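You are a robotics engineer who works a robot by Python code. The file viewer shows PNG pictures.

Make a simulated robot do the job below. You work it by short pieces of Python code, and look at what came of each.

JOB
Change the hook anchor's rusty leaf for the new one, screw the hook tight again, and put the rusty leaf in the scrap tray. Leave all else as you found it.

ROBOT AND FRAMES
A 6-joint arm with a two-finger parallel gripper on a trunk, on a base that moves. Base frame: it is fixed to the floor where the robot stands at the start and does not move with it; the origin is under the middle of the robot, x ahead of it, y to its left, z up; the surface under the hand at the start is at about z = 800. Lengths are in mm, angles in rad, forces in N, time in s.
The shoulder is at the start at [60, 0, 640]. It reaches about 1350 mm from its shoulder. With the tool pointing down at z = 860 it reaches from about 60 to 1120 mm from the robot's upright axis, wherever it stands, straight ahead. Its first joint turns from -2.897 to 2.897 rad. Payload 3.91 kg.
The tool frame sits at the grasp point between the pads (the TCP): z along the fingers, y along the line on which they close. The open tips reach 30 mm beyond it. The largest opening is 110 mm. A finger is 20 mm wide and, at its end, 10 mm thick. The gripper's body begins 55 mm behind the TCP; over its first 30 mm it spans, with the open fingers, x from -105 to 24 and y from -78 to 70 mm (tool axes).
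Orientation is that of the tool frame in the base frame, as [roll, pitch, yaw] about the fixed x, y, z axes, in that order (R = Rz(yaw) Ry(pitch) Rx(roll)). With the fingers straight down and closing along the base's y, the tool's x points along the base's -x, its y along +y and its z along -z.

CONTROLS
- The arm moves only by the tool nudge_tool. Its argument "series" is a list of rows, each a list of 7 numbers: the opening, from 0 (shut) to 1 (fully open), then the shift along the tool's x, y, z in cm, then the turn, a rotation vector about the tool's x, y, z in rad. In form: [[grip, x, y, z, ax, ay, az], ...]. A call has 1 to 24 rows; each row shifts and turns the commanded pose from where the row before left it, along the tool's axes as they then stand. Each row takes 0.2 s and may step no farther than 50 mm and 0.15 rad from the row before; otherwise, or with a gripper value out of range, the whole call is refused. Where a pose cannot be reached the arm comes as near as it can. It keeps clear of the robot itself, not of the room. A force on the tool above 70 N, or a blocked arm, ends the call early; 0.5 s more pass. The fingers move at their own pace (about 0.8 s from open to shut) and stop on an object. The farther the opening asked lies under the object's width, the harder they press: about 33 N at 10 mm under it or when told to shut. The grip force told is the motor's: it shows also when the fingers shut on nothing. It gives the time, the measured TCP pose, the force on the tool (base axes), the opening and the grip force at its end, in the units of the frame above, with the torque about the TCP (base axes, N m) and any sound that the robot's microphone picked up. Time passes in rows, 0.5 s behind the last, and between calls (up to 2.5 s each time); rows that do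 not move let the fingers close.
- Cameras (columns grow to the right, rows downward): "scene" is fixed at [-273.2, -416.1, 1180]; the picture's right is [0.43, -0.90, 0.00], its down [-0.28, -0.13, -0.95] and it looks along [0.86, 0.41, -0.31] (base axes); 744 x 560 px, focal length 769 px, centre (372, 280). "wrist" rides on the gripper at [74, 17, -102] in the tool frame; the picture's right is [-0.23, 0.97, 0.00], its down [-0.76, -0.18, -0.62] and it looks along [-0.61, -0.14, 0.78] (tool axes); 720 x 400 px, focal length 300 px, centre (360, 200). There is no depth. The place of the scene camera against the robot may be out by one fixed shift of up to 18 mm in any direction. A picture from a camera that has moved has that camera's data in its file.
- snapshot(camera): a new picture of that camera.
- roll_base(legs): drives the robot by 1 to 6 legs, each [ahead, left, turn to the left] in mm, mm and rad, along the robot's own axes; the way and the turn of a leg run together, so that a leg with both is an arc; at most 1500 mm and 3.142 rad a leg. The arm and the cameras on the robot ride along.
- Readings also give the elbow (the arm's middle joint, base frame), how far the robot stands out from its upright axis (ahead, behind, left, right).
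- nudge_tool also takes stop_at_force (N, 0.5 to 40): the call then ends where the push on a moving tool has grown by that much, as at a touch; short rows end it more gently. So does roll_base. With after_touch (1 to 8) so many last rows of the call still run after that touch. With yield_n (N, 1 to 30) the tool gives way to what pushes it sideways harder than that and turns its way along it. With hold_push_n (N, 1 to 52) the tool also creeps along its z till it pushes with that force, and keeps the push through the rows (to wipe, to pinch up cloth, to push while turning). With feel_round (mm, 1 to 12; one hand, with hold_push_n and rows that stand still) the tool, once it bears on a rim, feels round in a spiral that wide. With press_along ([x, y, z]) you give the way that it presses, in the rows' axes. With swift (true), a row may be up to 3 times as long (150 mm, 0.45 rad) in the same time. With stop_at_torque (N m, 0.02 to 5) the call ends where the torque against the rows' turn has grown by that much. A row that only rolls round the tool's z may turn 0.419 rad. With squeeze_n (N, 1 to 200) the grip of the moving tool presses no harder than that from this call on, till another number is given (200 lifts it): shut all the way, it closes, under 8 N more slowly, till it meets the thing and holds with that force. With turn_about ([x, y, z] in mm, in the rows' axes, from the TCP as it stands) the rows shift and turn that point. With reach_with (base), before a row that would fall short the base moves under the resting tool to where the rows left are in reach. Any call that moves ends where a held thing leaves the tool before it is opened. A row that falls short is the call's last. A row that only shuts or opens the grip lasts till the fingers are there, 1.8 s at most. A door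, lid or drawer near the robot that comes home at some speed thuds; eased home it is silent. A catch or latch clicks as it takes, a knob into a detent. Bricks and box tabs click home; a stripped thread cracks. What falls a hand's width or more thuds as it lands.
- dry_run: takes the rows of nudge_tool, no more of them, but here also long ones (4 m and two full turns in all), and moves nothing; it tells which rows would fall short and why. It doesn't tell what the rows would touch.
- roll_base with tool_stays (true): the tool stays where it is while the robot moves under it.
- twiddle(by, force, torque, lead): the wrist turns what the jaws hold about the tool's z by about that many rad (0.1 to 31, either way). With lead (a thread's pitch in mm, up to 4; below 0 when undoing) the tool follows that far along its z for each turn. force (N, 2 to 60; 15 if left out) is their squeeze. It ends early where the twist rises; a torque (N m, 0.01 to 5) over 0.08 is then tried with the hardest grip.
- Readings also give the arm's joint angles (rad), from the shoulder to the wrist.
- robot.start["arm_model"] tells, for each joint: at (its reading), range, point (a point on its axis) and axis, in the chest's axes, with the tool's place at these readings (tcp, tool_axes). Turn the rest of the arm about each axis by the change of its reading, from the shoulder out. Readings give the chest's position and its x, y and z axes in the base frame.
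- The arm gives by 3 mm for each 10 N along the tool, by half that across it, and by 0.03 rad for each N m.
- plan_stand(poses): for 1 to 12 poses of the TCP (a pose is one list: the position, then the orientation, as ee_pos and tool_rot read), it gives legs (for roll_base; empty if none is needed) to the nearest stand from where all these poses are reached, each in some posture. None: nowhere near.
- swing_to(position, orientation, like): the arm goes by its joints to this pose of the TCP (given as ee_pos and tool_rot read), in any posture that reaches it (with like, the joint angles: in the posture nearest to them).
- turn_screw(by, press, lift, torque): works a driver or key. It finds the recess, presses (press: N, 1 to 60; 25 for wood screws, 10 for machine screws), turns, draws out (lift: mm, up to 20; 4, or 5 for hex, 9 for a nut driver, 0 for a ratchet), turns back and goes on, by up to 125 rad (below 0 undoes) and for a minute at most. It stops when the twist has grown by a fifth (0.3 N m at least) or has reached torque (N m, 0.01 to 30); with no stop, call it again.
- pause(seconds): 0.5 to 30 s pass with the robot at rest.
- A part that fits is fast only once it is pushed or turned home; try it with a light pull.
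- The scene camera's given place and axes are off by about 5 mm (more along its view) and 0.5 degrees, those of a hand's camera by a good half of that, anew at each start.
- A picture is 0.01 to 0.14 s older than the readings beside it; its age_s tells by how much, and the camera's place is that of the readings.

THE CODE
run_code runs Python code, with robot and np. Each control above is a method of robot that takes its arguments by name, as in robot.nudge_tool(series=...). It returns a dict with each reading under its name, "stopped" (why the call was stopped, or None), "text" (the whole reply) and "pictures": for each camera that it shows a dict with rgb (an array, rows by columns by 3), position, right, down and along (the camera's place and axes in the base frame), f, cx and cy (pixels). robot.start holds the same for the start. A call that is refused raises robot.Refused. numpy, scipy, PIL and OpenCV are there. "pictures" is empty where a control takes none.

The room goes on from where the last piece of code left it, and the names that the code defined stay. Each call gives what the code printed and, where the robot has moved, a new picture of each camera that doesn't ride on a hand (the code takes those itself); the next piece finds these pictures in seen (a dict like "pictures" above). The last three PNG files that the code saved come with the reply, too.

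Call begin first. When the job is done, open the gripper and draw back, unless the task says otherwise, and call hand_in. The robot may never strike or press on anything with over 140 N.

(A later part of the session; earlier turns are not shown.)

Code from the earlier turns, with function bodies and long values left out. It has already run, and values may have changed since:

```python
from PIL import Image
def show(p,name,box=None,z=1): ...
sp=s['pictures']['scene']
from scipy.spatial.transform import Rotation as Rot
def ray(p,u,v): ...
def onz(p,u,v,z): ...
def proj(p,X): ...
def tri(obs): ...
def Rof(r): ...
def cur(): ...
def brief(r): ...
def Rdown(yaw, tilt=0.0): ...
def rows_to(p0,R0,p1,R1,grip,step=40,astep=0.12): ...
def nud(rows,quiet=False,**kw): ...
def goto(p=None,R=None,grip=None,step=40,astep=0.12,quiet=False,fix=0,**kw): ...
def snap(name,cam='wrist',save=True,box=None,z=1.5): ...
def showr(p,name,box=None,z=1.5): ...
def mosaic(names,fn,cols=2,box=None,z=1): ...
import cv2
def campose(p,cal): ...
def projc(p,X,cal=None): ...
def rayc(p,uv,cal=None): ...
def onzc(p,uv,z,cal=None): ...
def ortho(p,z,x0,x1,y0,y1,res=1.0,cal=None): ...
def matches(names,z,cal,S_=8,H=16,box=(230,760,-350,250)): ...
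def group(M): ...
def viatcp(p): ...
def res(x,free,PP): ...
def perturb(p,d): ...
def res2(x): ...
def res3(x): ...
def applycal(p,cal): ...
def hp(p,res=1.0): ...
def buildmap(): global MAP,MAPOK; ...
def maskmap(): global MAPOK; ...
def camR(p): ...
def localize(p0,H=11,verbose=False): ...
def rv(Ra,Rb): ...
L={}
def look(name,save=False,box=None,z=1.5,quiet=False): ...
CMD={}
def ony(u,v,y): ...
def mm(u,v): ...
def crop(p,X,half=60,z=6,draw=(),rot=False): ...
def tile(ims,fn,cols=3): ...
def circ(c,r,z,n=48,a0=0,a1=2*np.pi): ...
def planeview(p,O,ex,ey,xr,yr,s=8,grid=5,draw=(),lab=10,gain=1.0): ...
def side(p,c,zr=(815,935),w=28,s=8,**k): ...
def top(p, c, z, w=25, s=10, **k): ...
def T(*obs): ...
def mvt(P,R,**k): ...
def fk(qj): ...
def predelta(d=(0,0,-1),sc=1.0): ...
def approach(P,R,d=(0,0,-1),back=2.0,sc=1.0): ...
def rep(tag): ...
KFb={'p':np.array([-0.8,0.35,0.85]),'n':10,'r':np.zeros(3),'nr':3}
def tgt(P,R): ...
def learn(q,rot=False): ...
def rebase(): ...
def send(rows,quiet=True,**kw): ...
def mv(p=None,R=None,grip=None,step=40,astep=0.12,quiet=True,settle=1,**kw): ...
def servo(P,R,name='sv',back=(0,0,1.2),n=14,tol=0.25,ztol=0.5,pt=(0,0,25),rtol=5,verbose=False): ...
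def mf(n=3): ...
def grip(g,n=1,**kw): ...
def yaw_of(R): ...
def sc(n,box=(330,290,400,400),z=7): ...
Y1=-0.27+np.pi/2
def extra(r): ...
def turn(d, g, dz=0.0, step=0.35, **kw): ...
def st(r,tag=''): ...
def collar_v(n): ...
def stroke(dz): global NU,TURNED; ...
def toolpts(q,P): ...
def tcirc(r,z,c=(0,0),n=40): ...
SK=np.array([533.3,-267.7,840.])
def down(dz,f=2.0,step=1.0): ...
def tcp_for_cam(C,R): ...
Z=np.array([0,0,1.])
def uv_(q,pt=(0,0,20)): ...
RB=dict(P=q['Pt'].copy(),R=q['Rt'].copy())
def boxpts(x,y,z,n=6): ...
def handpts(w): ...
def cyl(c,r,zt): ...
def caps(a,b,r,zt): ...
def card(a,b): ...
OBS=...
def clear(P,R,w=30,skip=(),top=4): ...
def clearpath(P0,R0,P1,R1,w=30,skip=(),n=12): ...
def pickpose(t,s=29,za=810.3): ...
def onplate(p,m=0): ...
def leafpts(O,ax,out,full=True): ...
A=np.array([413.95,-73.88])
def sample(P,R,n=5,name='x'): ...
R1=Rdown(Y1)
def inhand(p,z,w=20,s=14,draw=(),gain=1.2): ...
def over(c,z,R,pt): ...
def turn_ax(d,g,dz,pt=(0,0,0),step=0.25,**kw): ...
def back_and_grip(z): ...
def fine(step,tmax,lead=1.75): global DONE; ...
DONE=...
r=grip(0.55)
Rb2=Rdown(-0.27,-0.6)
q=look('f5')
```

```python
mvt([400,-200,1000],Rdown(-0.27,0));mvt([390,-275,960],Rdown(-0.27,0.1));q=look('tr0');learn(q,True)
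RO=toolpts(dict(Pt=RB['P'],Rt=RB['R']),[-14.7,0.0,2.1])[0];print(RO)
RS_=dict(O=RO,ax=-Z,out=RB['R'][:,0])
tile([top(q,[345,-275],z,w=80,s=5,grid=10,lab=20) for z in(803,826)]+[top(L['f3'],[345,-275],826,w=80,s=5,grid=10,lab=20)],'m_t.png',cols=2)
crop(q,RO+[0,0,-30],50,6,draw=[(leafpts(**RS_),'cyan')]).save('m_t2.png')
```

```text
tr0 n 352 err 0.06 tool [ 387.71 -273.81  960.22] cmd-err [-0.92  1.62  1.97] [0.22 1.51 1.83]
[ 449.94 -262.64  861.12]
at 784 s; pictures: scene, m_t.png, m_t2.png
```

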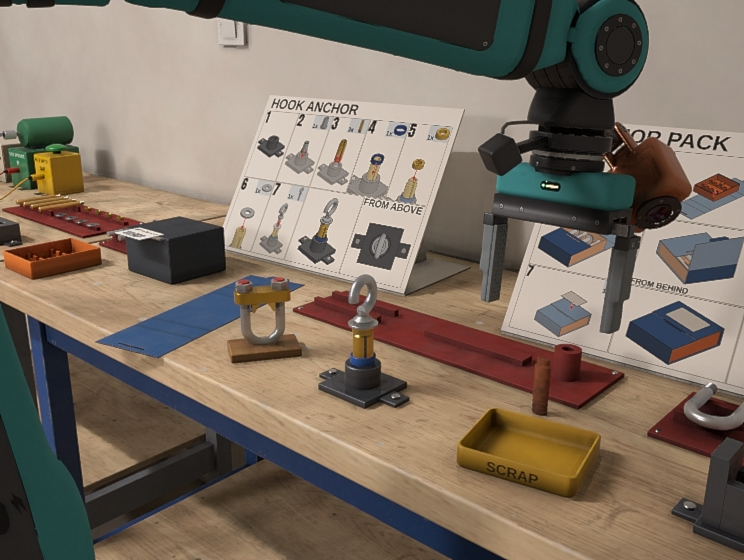

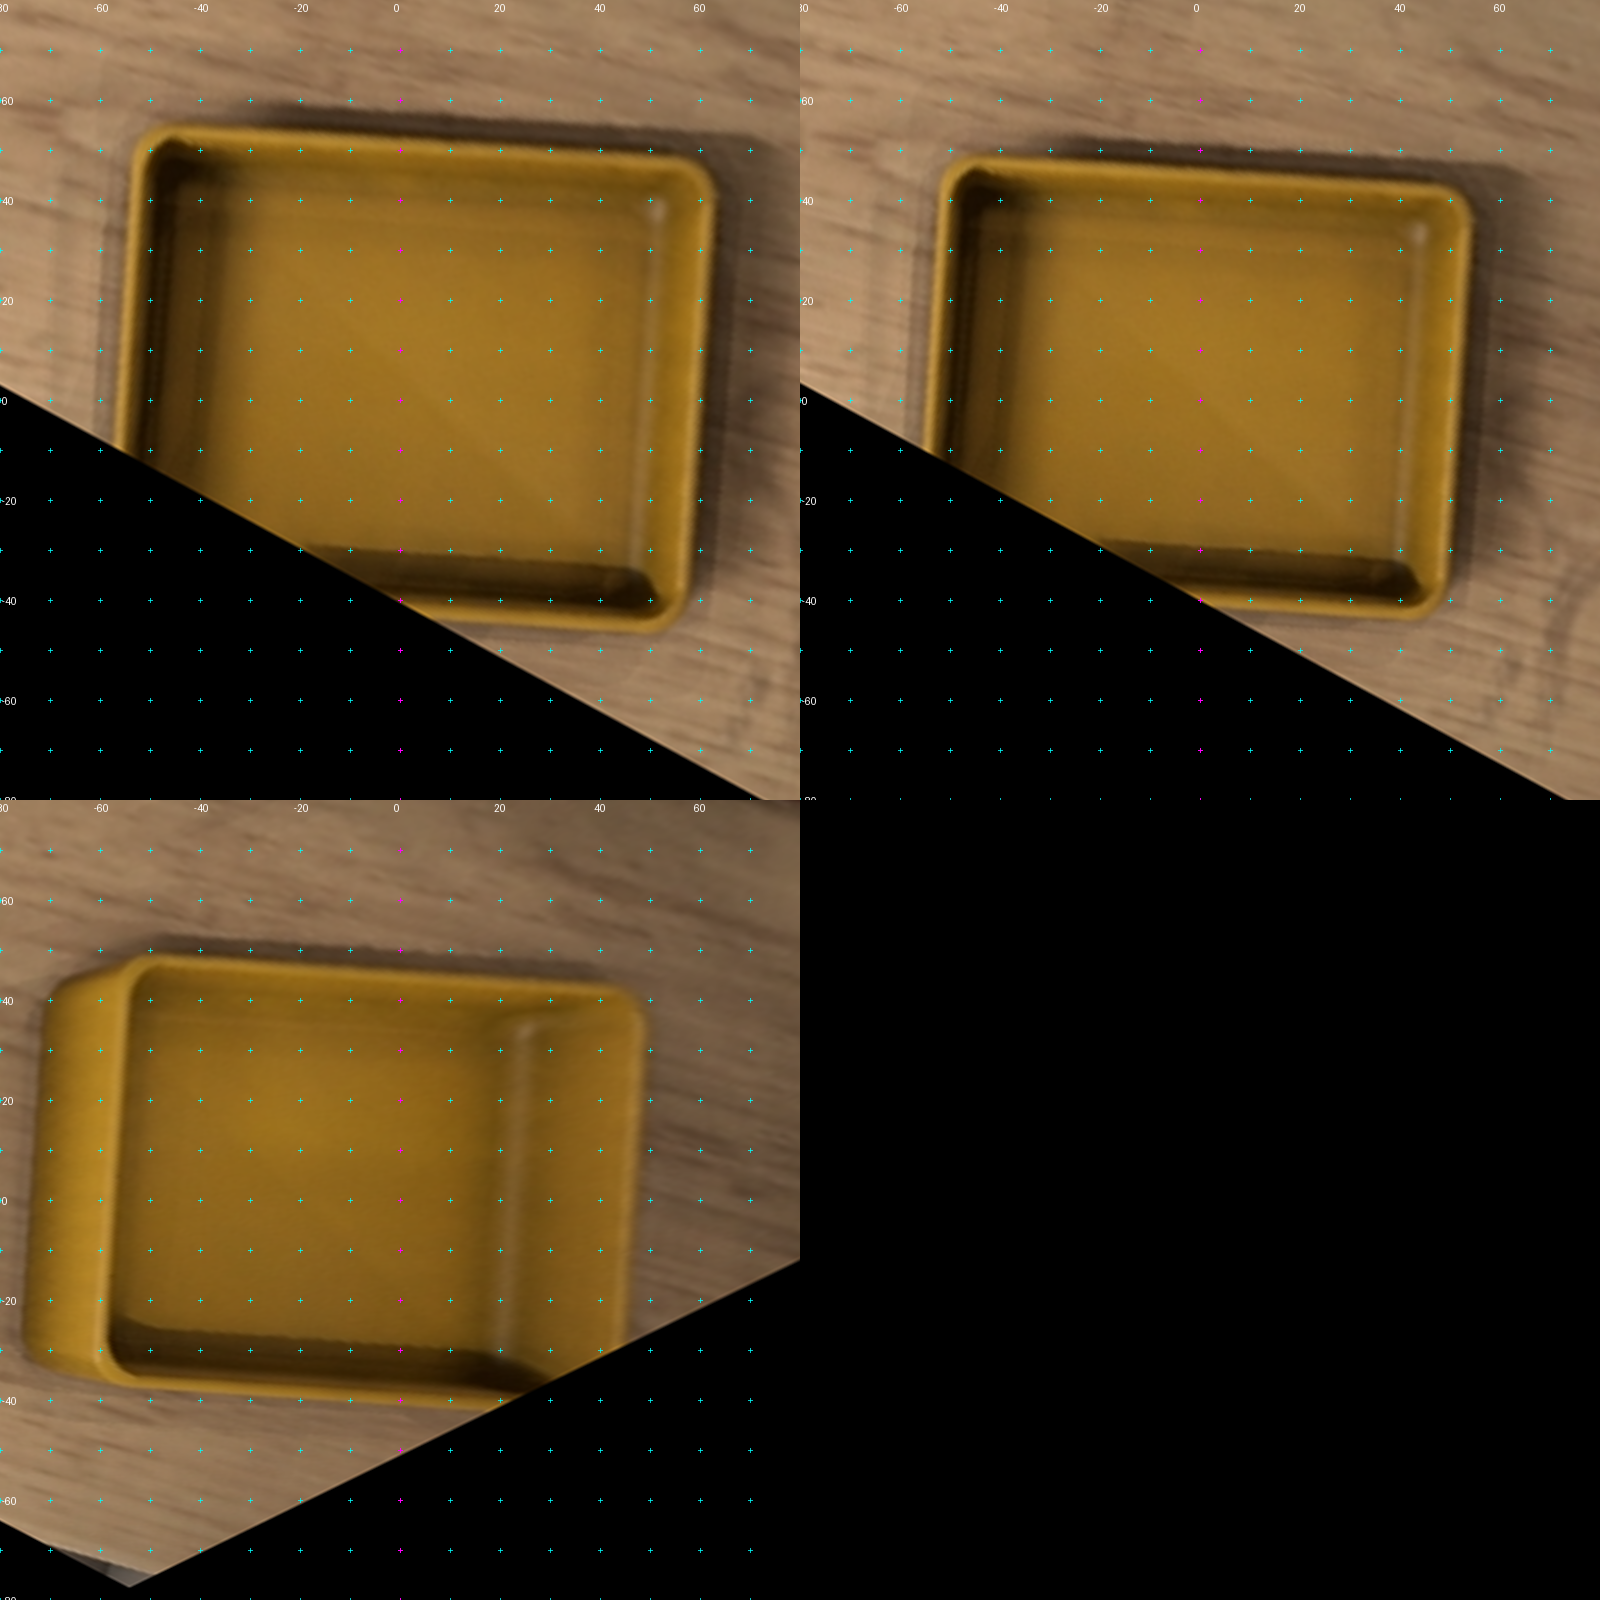

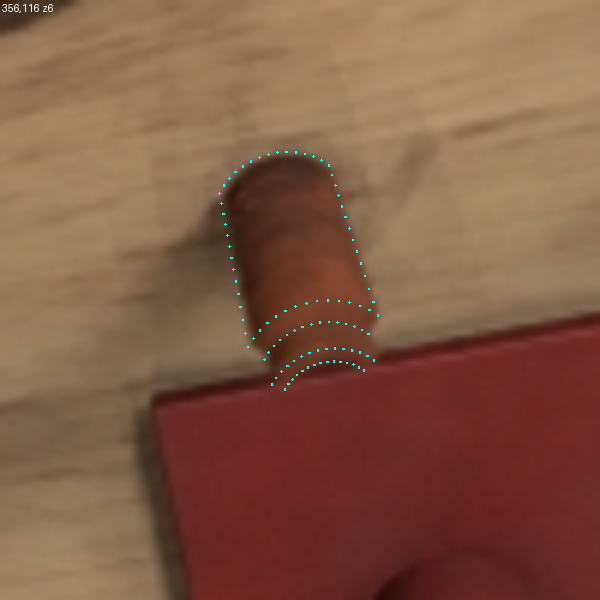

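```python
TRC=np.array([348.5,-275.3]);Rt2=Rot.from_euler('z',-0.06).as_matrix()[:2,:2]
def traywall(P):
    d=(P[:,:2]-TRC)@Rt2;e=np.abs(d)-[42.5,52.5]
    sd=np.where((e>0).any(1),np.linalg.norm(np.maximum(e,0),axis=1),-e.max(1))
    return np.hypot(np.maximum(sd-3,0),np.maximum(P[:,2]-821,0))
OBS['tray']=traywall;OBS['hook']=cyl(SK[:2],15,841);OBS['nestplate']=cyl(A,55,812)
OBS['fixture']=caps((290,-440),(300,-520),55,900);OBS['bench']=lambda P:P[:,2]-802.5
tg=np.radians(36);PSR=-0.22-np.pi;RR=Rdown(PSR,tg)
PRG=RO+RS_['out']*1.0+[0,0,-23]-RR@[10,0,30];print(PRG,clear(PRG,RR,32,skip=[('fing','rusty')]))
for yw in(-1.63,-1.4,-1.2):
    RD=Rdown(yw,-np.radians(47));PD=np.r_[TRC,804.5]-RD@[10,0,30];print(yw,PD,clear(PD,RD,26,skip=[('fing','bench'),'rusty'],top=5))
def dry(way):
    rows=[];p,R=CMD['p'],CMD['R']
    for P_,R_ in way:
        rv_=Rot.from_matrix(R.T@R_).as_rotvec();rows.append([0.3,*map(float,R.T@(np.array(P_)-p)/10),*map(float,rv_)]);p,R=np.array(P_,float),R_
    print(robot.dry_run(series=rows)['text'])
RD=Rdown(-1.35,-np.radians(47));PD=np.r_[TRC,804.5]-RD@[10,0,30]
dry([([410,-260,990],Rdown(-1.8)),([420,-255,980],Rdown(PSR)),(PRG+[0,0,80],RR),(PRG,RR),(PRG+[0,0,110],RR),([380,-260,980],Rdown(-2.2)),(PD+[0,0,120],RD),(PD,RD)])
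```

```text
[ 423.86 -256.81  856.51] [(18.3, 'brown', 'tray'), (23.9, 'fing', 'bench'), (30.7, 'fing', 'tray'), (36.8, 'brown', 'bench')]
-1.63 [ 349.39 -260.21  832.27] [(0.0, 'wrist', 'anchor'), (9.5, 'fing', 'tray'), (11.2, 'cam', 'anchor'), (13.3, 'cam', 'nest'), (14.4, 'cam', 'nestplate')]
-1.4 [ 345.93 -260.4   832.27] [(6.1, 'fing', 'tray'), (20.5, 'cam', 'bench'), (20.7, 'cam', 'nestplate'), (26.4, 'wrist', 'anchor'), (31.5, 'body', 'tray')]
-1.2 [ 343.02 -261.21  832.27] [(4.6, 'fing', 'tray'), (20.5, 'cam', 'bench'), (30.5, 'body', 'tray'), (39.9, 'cam', 'nestplate'), (48.3, 'body', 'bench')]
every row is in reach
at 784 s; pictures: scene
```

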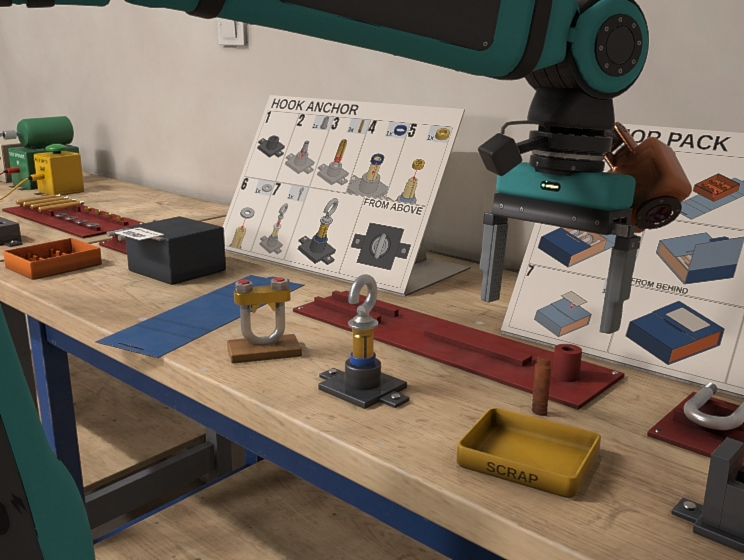

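```python
way=[([410,-260,990],Rdown(-1.8)),([420,-255,985],Rdown(PSR)),(PRG+[0,0,85],RR)]
Pp,Rp=CMD['p'],CMD['R']
for P_,R_ in way:
    print(clearpath(Pp,Rp,P_,R_,32));Pp,Rp=P_,R_
for P_,R_ in way: r=mvt(P_,R_,step=20,astep=0.12,grip=0.3)
print(r['joint angles'],r['ee_pos'],r['tool_rot'])
q=look('s0');KFb['n']=1;learn(q,True)
mvt(PRG+[0,0,35],RR,step=10);q=look('s1');learn(q);print(q['Pt']-PRG,rv(q['Rt'],RR))
tile([crop(L[n],RO+[0,0,-25],50,6,draw=[(leafpts(**RS_),'cyan')]) for n in('s0','s1')],'m_s.png')
```

```text
(71.9, 'fing', 'rusty', np.float64(0.0))
(93.4, 'fing', 'rusty', np.float64(1.0))
(49.8, 'fing', 'rusty', np.float64(1.0))
[0.756, -0.431, 0.0, 2.25, 0.428, 0.812, 2.391] [423.2, -256.5, 942.5] [-3.139, -0.628, -0.222]
s0 n 275 err 0.06 tool [ 421.65 -254.14  942.43] cmd-err [-1.12  3.26  2.7 ] [-1.46  1.95 -3.56]
s1 n 184 err 0.05 tool [ 422.37 -255.84  891.98] cmd-err [-1.51  2.89  2.71] [-1.99  2.34 -3.02]
[-1.49  0.97 35.47] [ 0.44  1.17 -1.24]
at 794 s; pictures: scene, m_s.png
```

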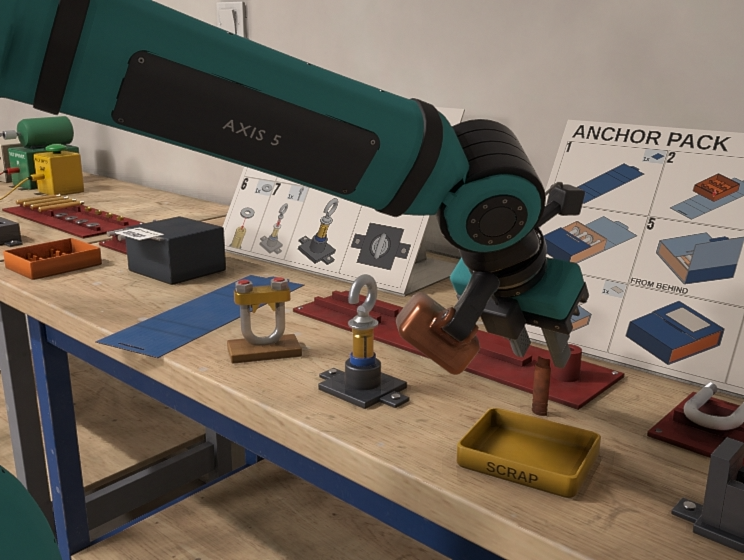

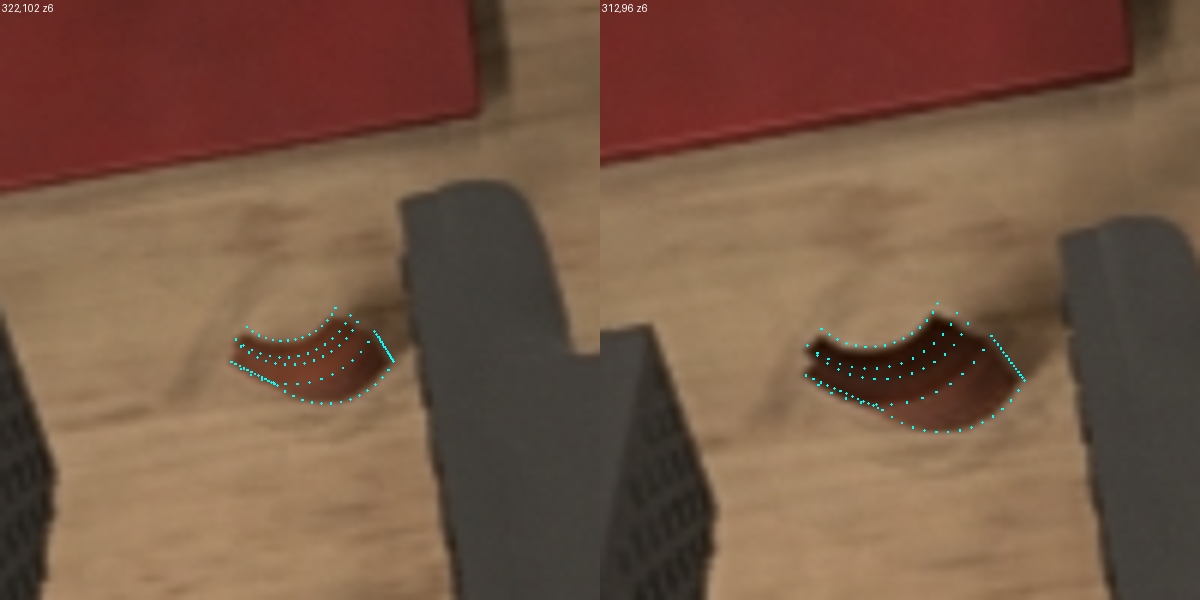

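```python
KFb['p']=np.array([-1.3,3.0,2.6])
r=mv(tgt(PRG,RR)[0],step=3,stop_at_force=3);q=look('s2');print(q['Pt']-PRG)
assert not r['stopped']
grip(0.2);r=grip(0.0,squeeze_n=14);st(r);q=look('s3')
assert 15<r['gripper_width']<19
LR=dict(O=q['Rt'].T@(RO-q['Pt']),ax=q['Rt'].T@RS_['ax'],out=q['Rt'].T@RS_['out']);LR['O'][1]=0
del OBS['rusty']
mv(CMD['p']+[0,0,10],step=3,settle=0);mv(CMD['p']+[0,0,100],step=15)
RD=Rdown(-1.3,-np.radians(48));PD=np.r_[TRC+[5,-2],803.0]-RD@[10,0,30]
W=PD+leafpts(**LR)@RD.T;print('leaf z',W[:,2].min(),W[:,2].max(),'wall',traywall(W).min(),clear(PD,RD,24,skip=[('fing','bench')]))
way=[([400,-260,985],Rdown(-2.6,0.1)),([370,-260,985],Rdown(-1.5,-0.2)),(PD+[0,0,110],RD)]
Pp,Rp=CMD['p'],CMD['R']
for P_,R_ in way+[(PD+[0,0,20],RD)]:
    print(clearpath(Pp,Rp,P_,R_,17));Pp,Rp=P_,R_
for P_,R_ in way: r=mvt(P_,R_,step=20,astep=0.1)
print(r['joint angles'],r['gripper_width']);q=look('s4',save=True,z=1.5);KFb['n']=1;learn(q,True)
```

```text
s2 n 162 err 0.05 tool [ 424.8  -257.85  856.41] cmd-err [-0.36  1.96  2.5 ] [-1.29  3.25 -3.35]
[ 0.94 -1.04 -0.1 ]
 yaw 2.92 z 856.51 T [0.02, -0.01, 0.0] F [0.9, 0.5, 0.6] w 16.8  
s3 n 162 err 0.05 tool [ 425.07 -258.25  856.23] cmd-err [-0.09  1.56  2.32] [-0.72  6.06 -3.48]
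leaf z 805.9556622214253 816.047716192752 wall 8.871417167101406 [(9.2, 'fing', 'tray'), (16.6, 'cam', 'bench'), (20.6, 'cam', 'nestplate'), (27.5, 'body', 'tray')]
(100.1, 'body', 'anchor', np.float64(0.0))
(132.6, 'fing', 'tray', np.float64(1.0))
(45.6, 'cam', 'anchor', np.float64(0.91))
(16.9, 'fing', 'tray', np.float64(1.0))
[0.449, -0.539, 0.0, 2.367, -0.808, 0.869, 1.25] 16.8
s4 n 124 err 0.06 tool [ 350.32 -262.57  940.33] cmd-err [-0.3   2.69  2.42] [ 4.53 -1.41 -0.8 ]
at 808 s; pictures: scene, s4.png
```

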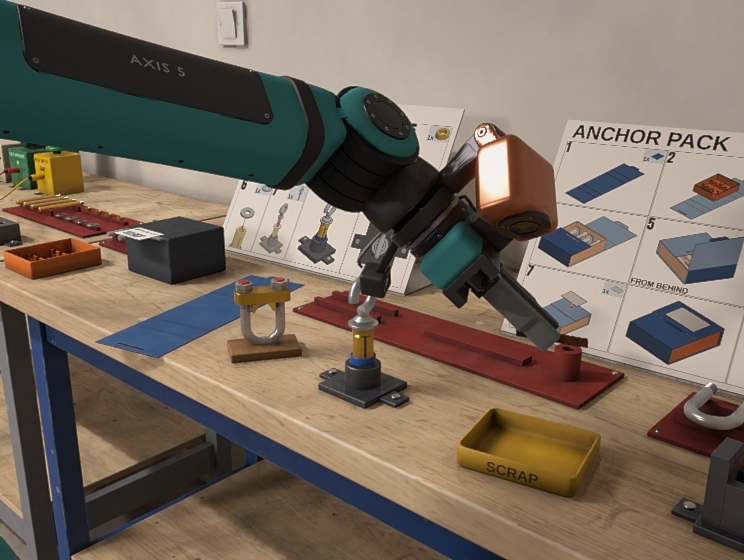

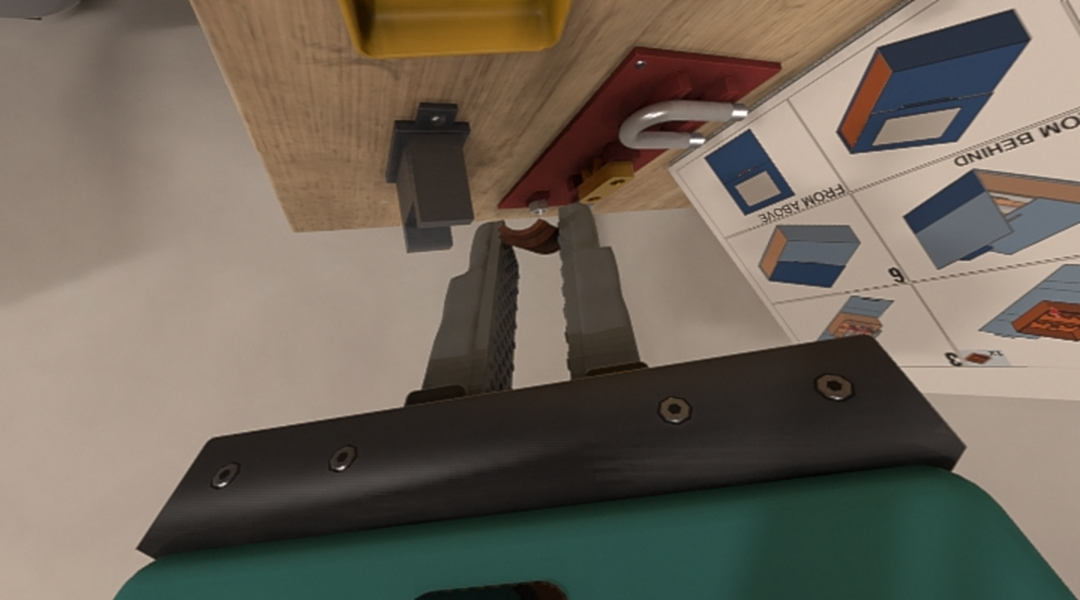

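```python
r=mv(tgt(PD+[0,0,35],RD)[0],step=5,stop_at_force=4);q=look('s5');learn(q);print(q['Pt']-PD,r['elbow'])
assert not r['stopped']
snap('sc_a','scene',save=False)
r=mv(tgt(PD+[0,0,2.5],RD)[0],step=2,stop_at_force=2);q=look('s6',save=True,z=1.5);print(q['Pt']-PD);st(r)
```

```text
s5 n 143 err 0.06 tool [ 351.28 -261.23  867.13] cmd-err [1.16 3.89 4.13] [ 4.97 -1.32 -1.33]
[ 1.96  1.04 36.62] [-158.6, 102.2, 1186.1]
s6 n 66 err 0.06 tool [ 351.97 -262.17  834.45] cmd-err [2.49 3.29 4.49] [ 5.22 -0.88 -1.43]
[2.64 0.1  3.94]
 yaw -1.30 z 833.01 T [0.01, 0.0, 0.01] F [-0.1, 0.1, -0.7] w 16.8
at 816 s; pictures: scene, s6.png
```

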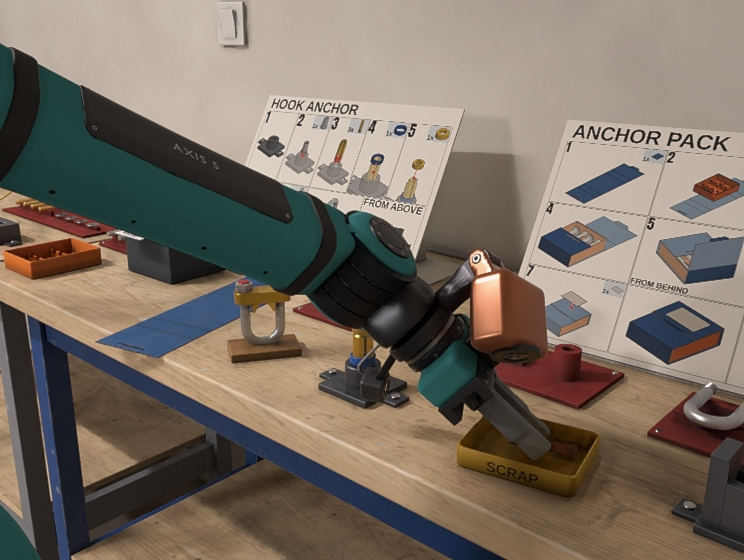

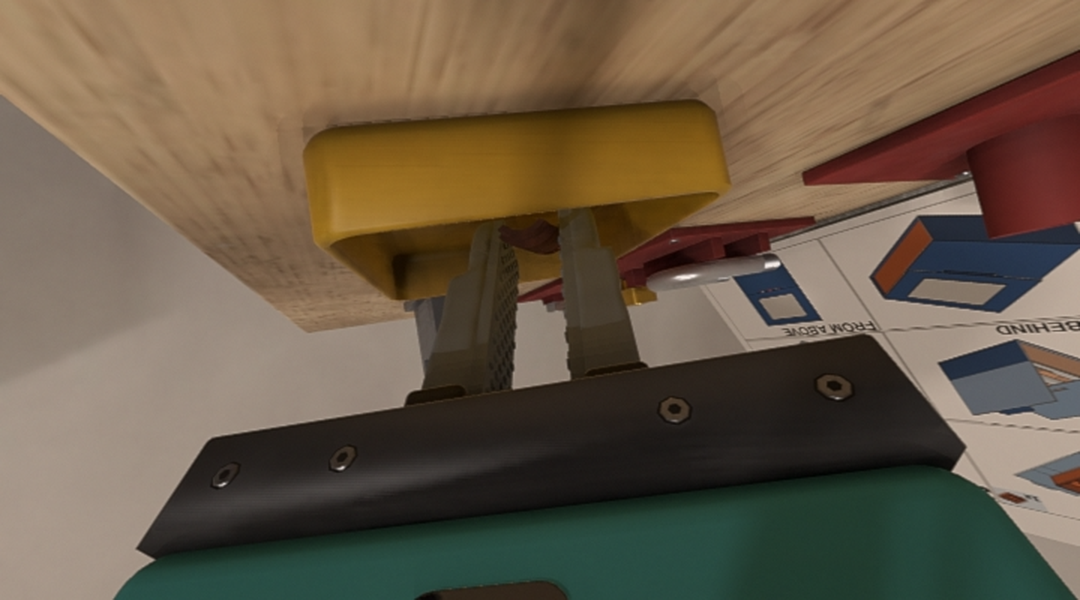

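```python
r=down(5,f=1.5,step=0.7)
if r['stopped']: mv(CMD['p']+[0,0,0.8],settle=0)
r=grip(0.23);st(r);r=robot.pause(seconds=1);print(extra(r))
mv(CMD['p']+[0,0,25],step=5,settle=0);mv(CMD['p']+[0,0,110],step=15)
mvt([380,-270,1000],Rdown(-0.27,0.15),grip=1.0);mvt([380,-280,940],Rdown(-0.27,0.2),step=15);q=look('e0',save=True,z=1.5)
top(q,[345,-275],805,w=75,s=5,grid=0).save('m_e.png')
mvt([400,-170,1060],Rdown(-0.27,0),step=25);q=look('e1',save=True,z=1.5)
```

```text
t 817.4 pos [351.0, -263.5, 832.1] rot [3.134, 0.832, 1.837] F [-0.1, -0.1, 0.8] T [0.0, 0.0, 0.0] w 16.8 ff 12.4 stop stopped in row 5: the force on the tool changed by as much as was asked; the commanded pose now lies on the row's line, as far along as the tool got
    joints allow a turn about the tool's z of: [1.396, -4.538] | stopped in row 5: the force on the tool changed by as much as was asked; the commanded pose now lies on the row's line, as far along as the tool got
touch at [ 351.58 -262.17  832.95]
 yaw -1.30 z 833.75 T [-0.03, 0.03, 0.03] F [-0.3, -0.3, 0.5] w 25.6  
[]
e0 n 283 err 0.05 tool [ 380.16 -280.51  939.99] cmd-err [0.74 0.83 0.84] [-0.01 -0.93 -2.41]
e1 n 652 err 0.06 tool [ 399.97 -170.67 1059.55] cmd-err [0.55 0.67 0.4 ] [-6.38 -1.03 -1.02]
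at 831 s; pictures: scene, e0.png, m_e.png, e1.png
```

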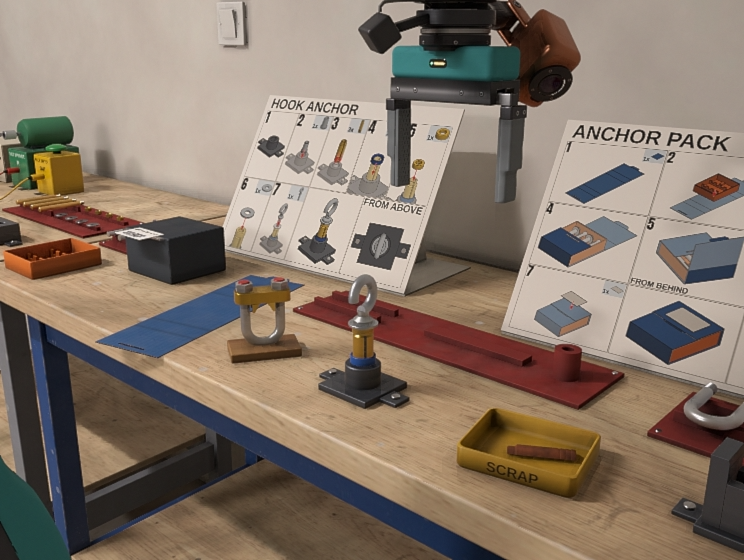

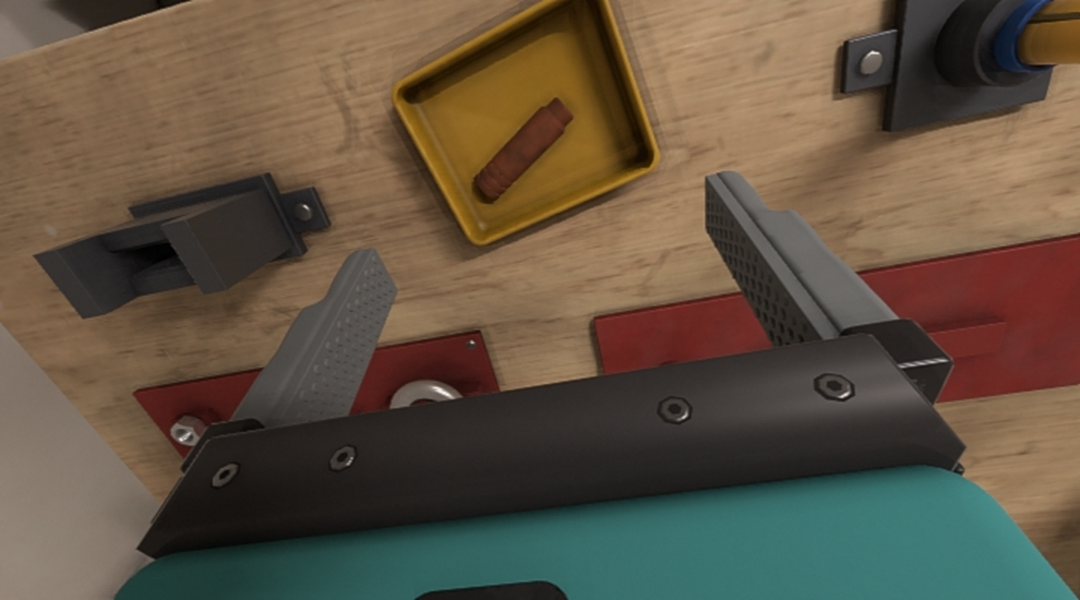

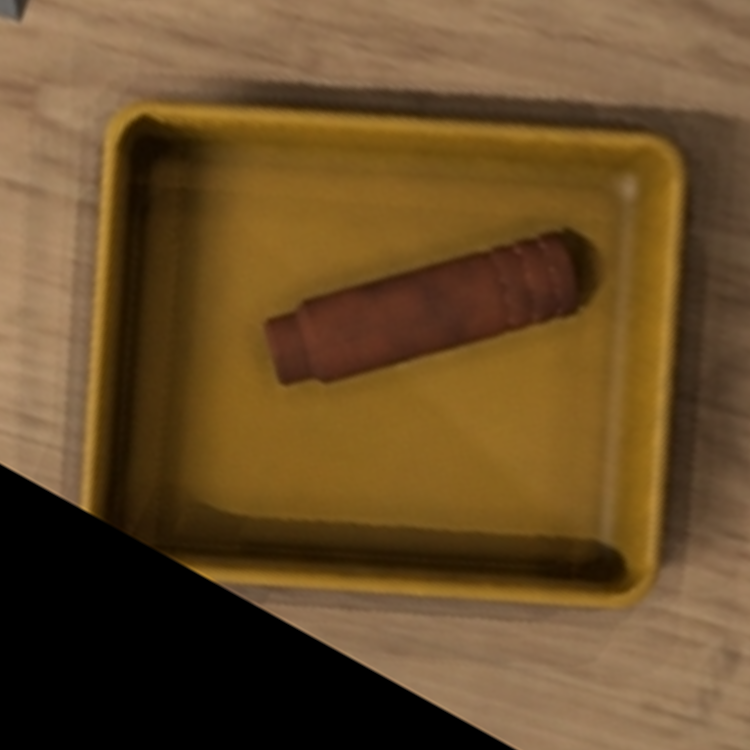

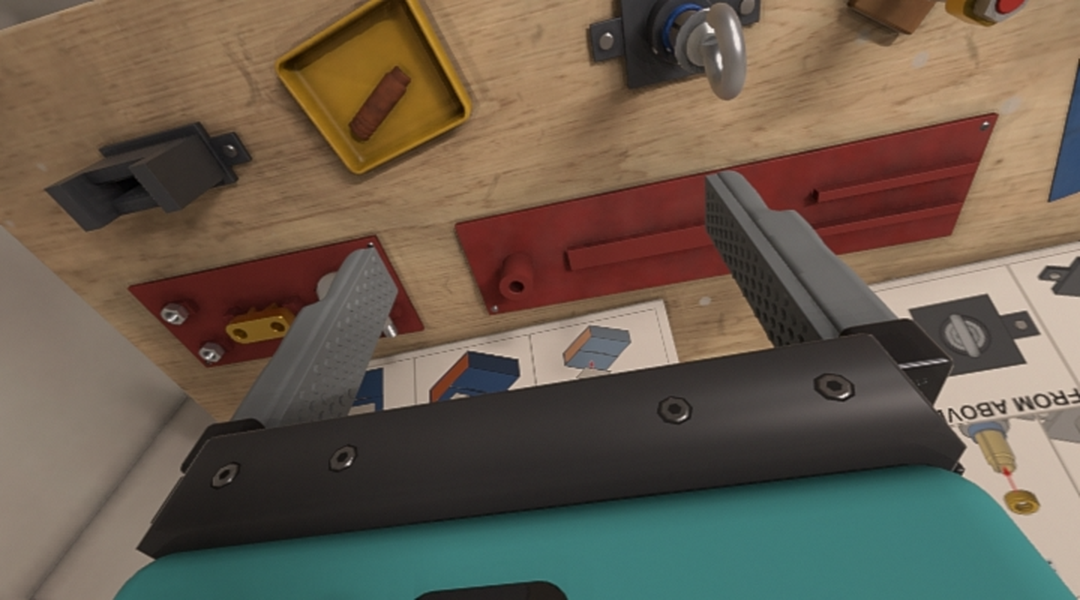

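```python
mvt([480,-250,1130],Rdown(-0.27,0),grip=1.0,step=25);r=robot.pause(seconds=2);brief(r)
e=snap('sc_end','scene',save=False)
a=cv2.GaussianBlur(sp['rgb'].astype(np.float32),(0,0),0.8);b=cv2.GaussianBlur(e['rgb'].astype(np.float32),(0,0),0.8)
d=np.clip(np.abs(a-b).max(2)*4,0,255).astype(np.uint8)
tile([Image.fromarray(e['rgb']),Image.fromarray(d).convert('RGB')],'m_end.png')
tile([sc(n,(320,265,410,410),5) for n in('s0','sc_end')] if False else [Image.fromarray(p['rgb']).crop((320,265,410,410)).resize((450,725),Image.BICUBIC) for p in(sp,e)],'m_end2.png')
```

```text
t 834.7 pos [480.4, -251.2, 1131.8] rot [-3.139, 0.004, 2.87] F [-0.6, -0.1, -0.5] T [0.01, 0.01, 0.02] w 109.9 ff 0.1 stop None
    mean force: [0.05, 0.06, -0.19]
at 835 s; pictures: scene, m_end.png, m_end2.png
```

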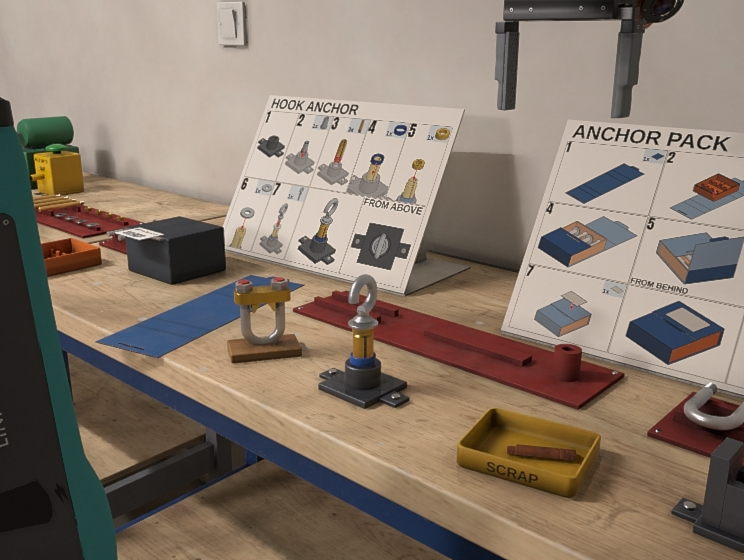

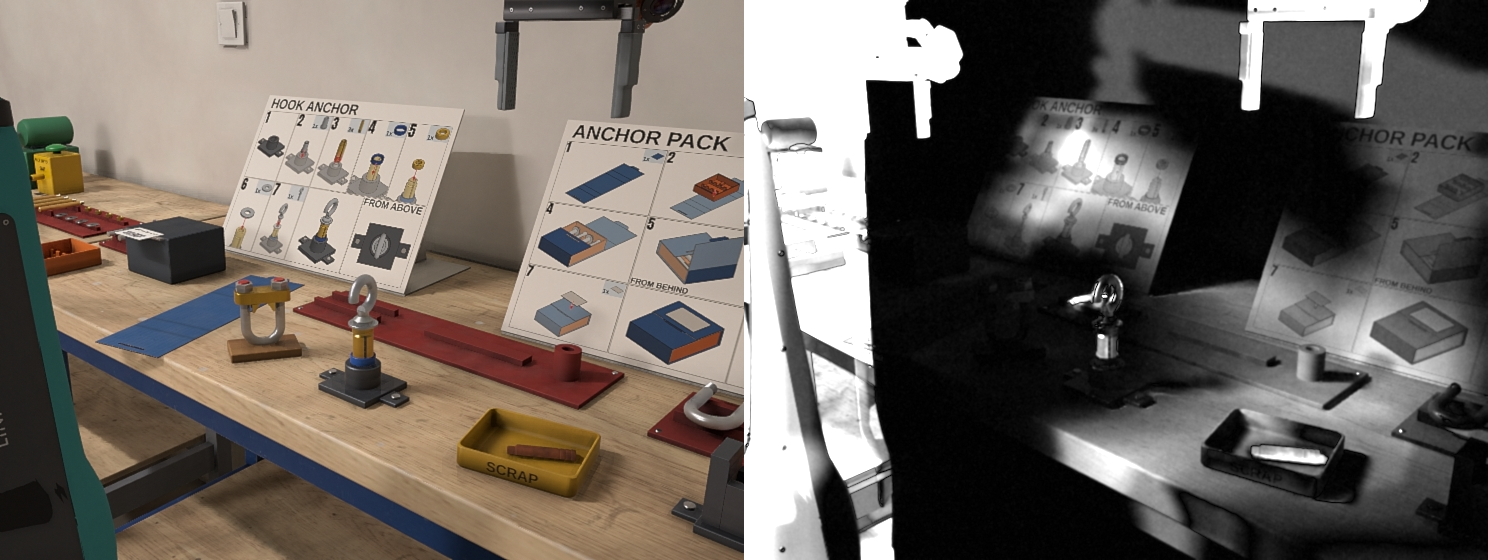

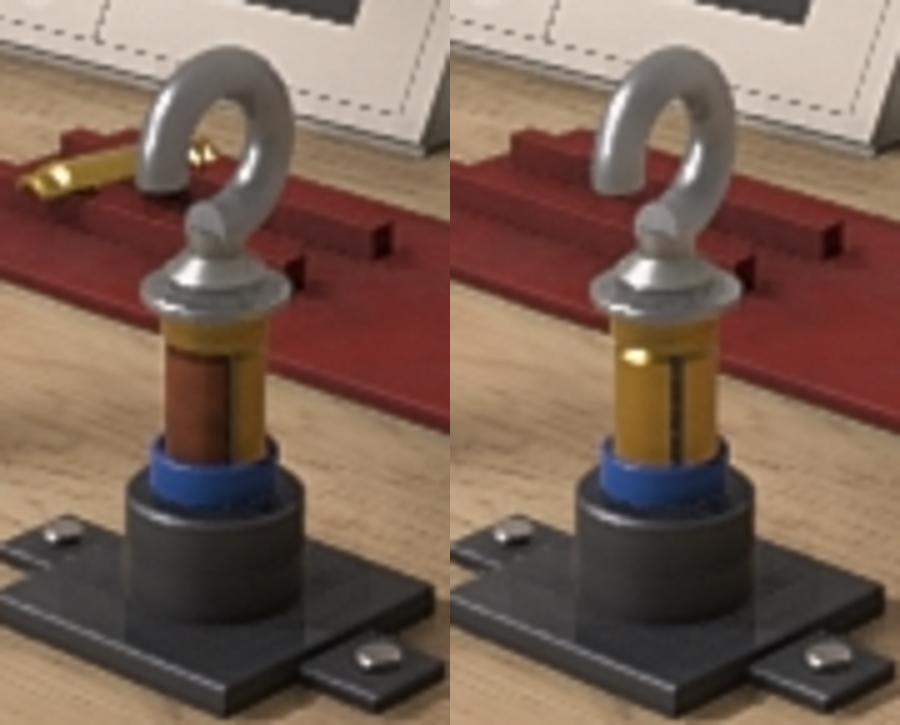

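Request:
hand_in()

```text
Handed in.
```

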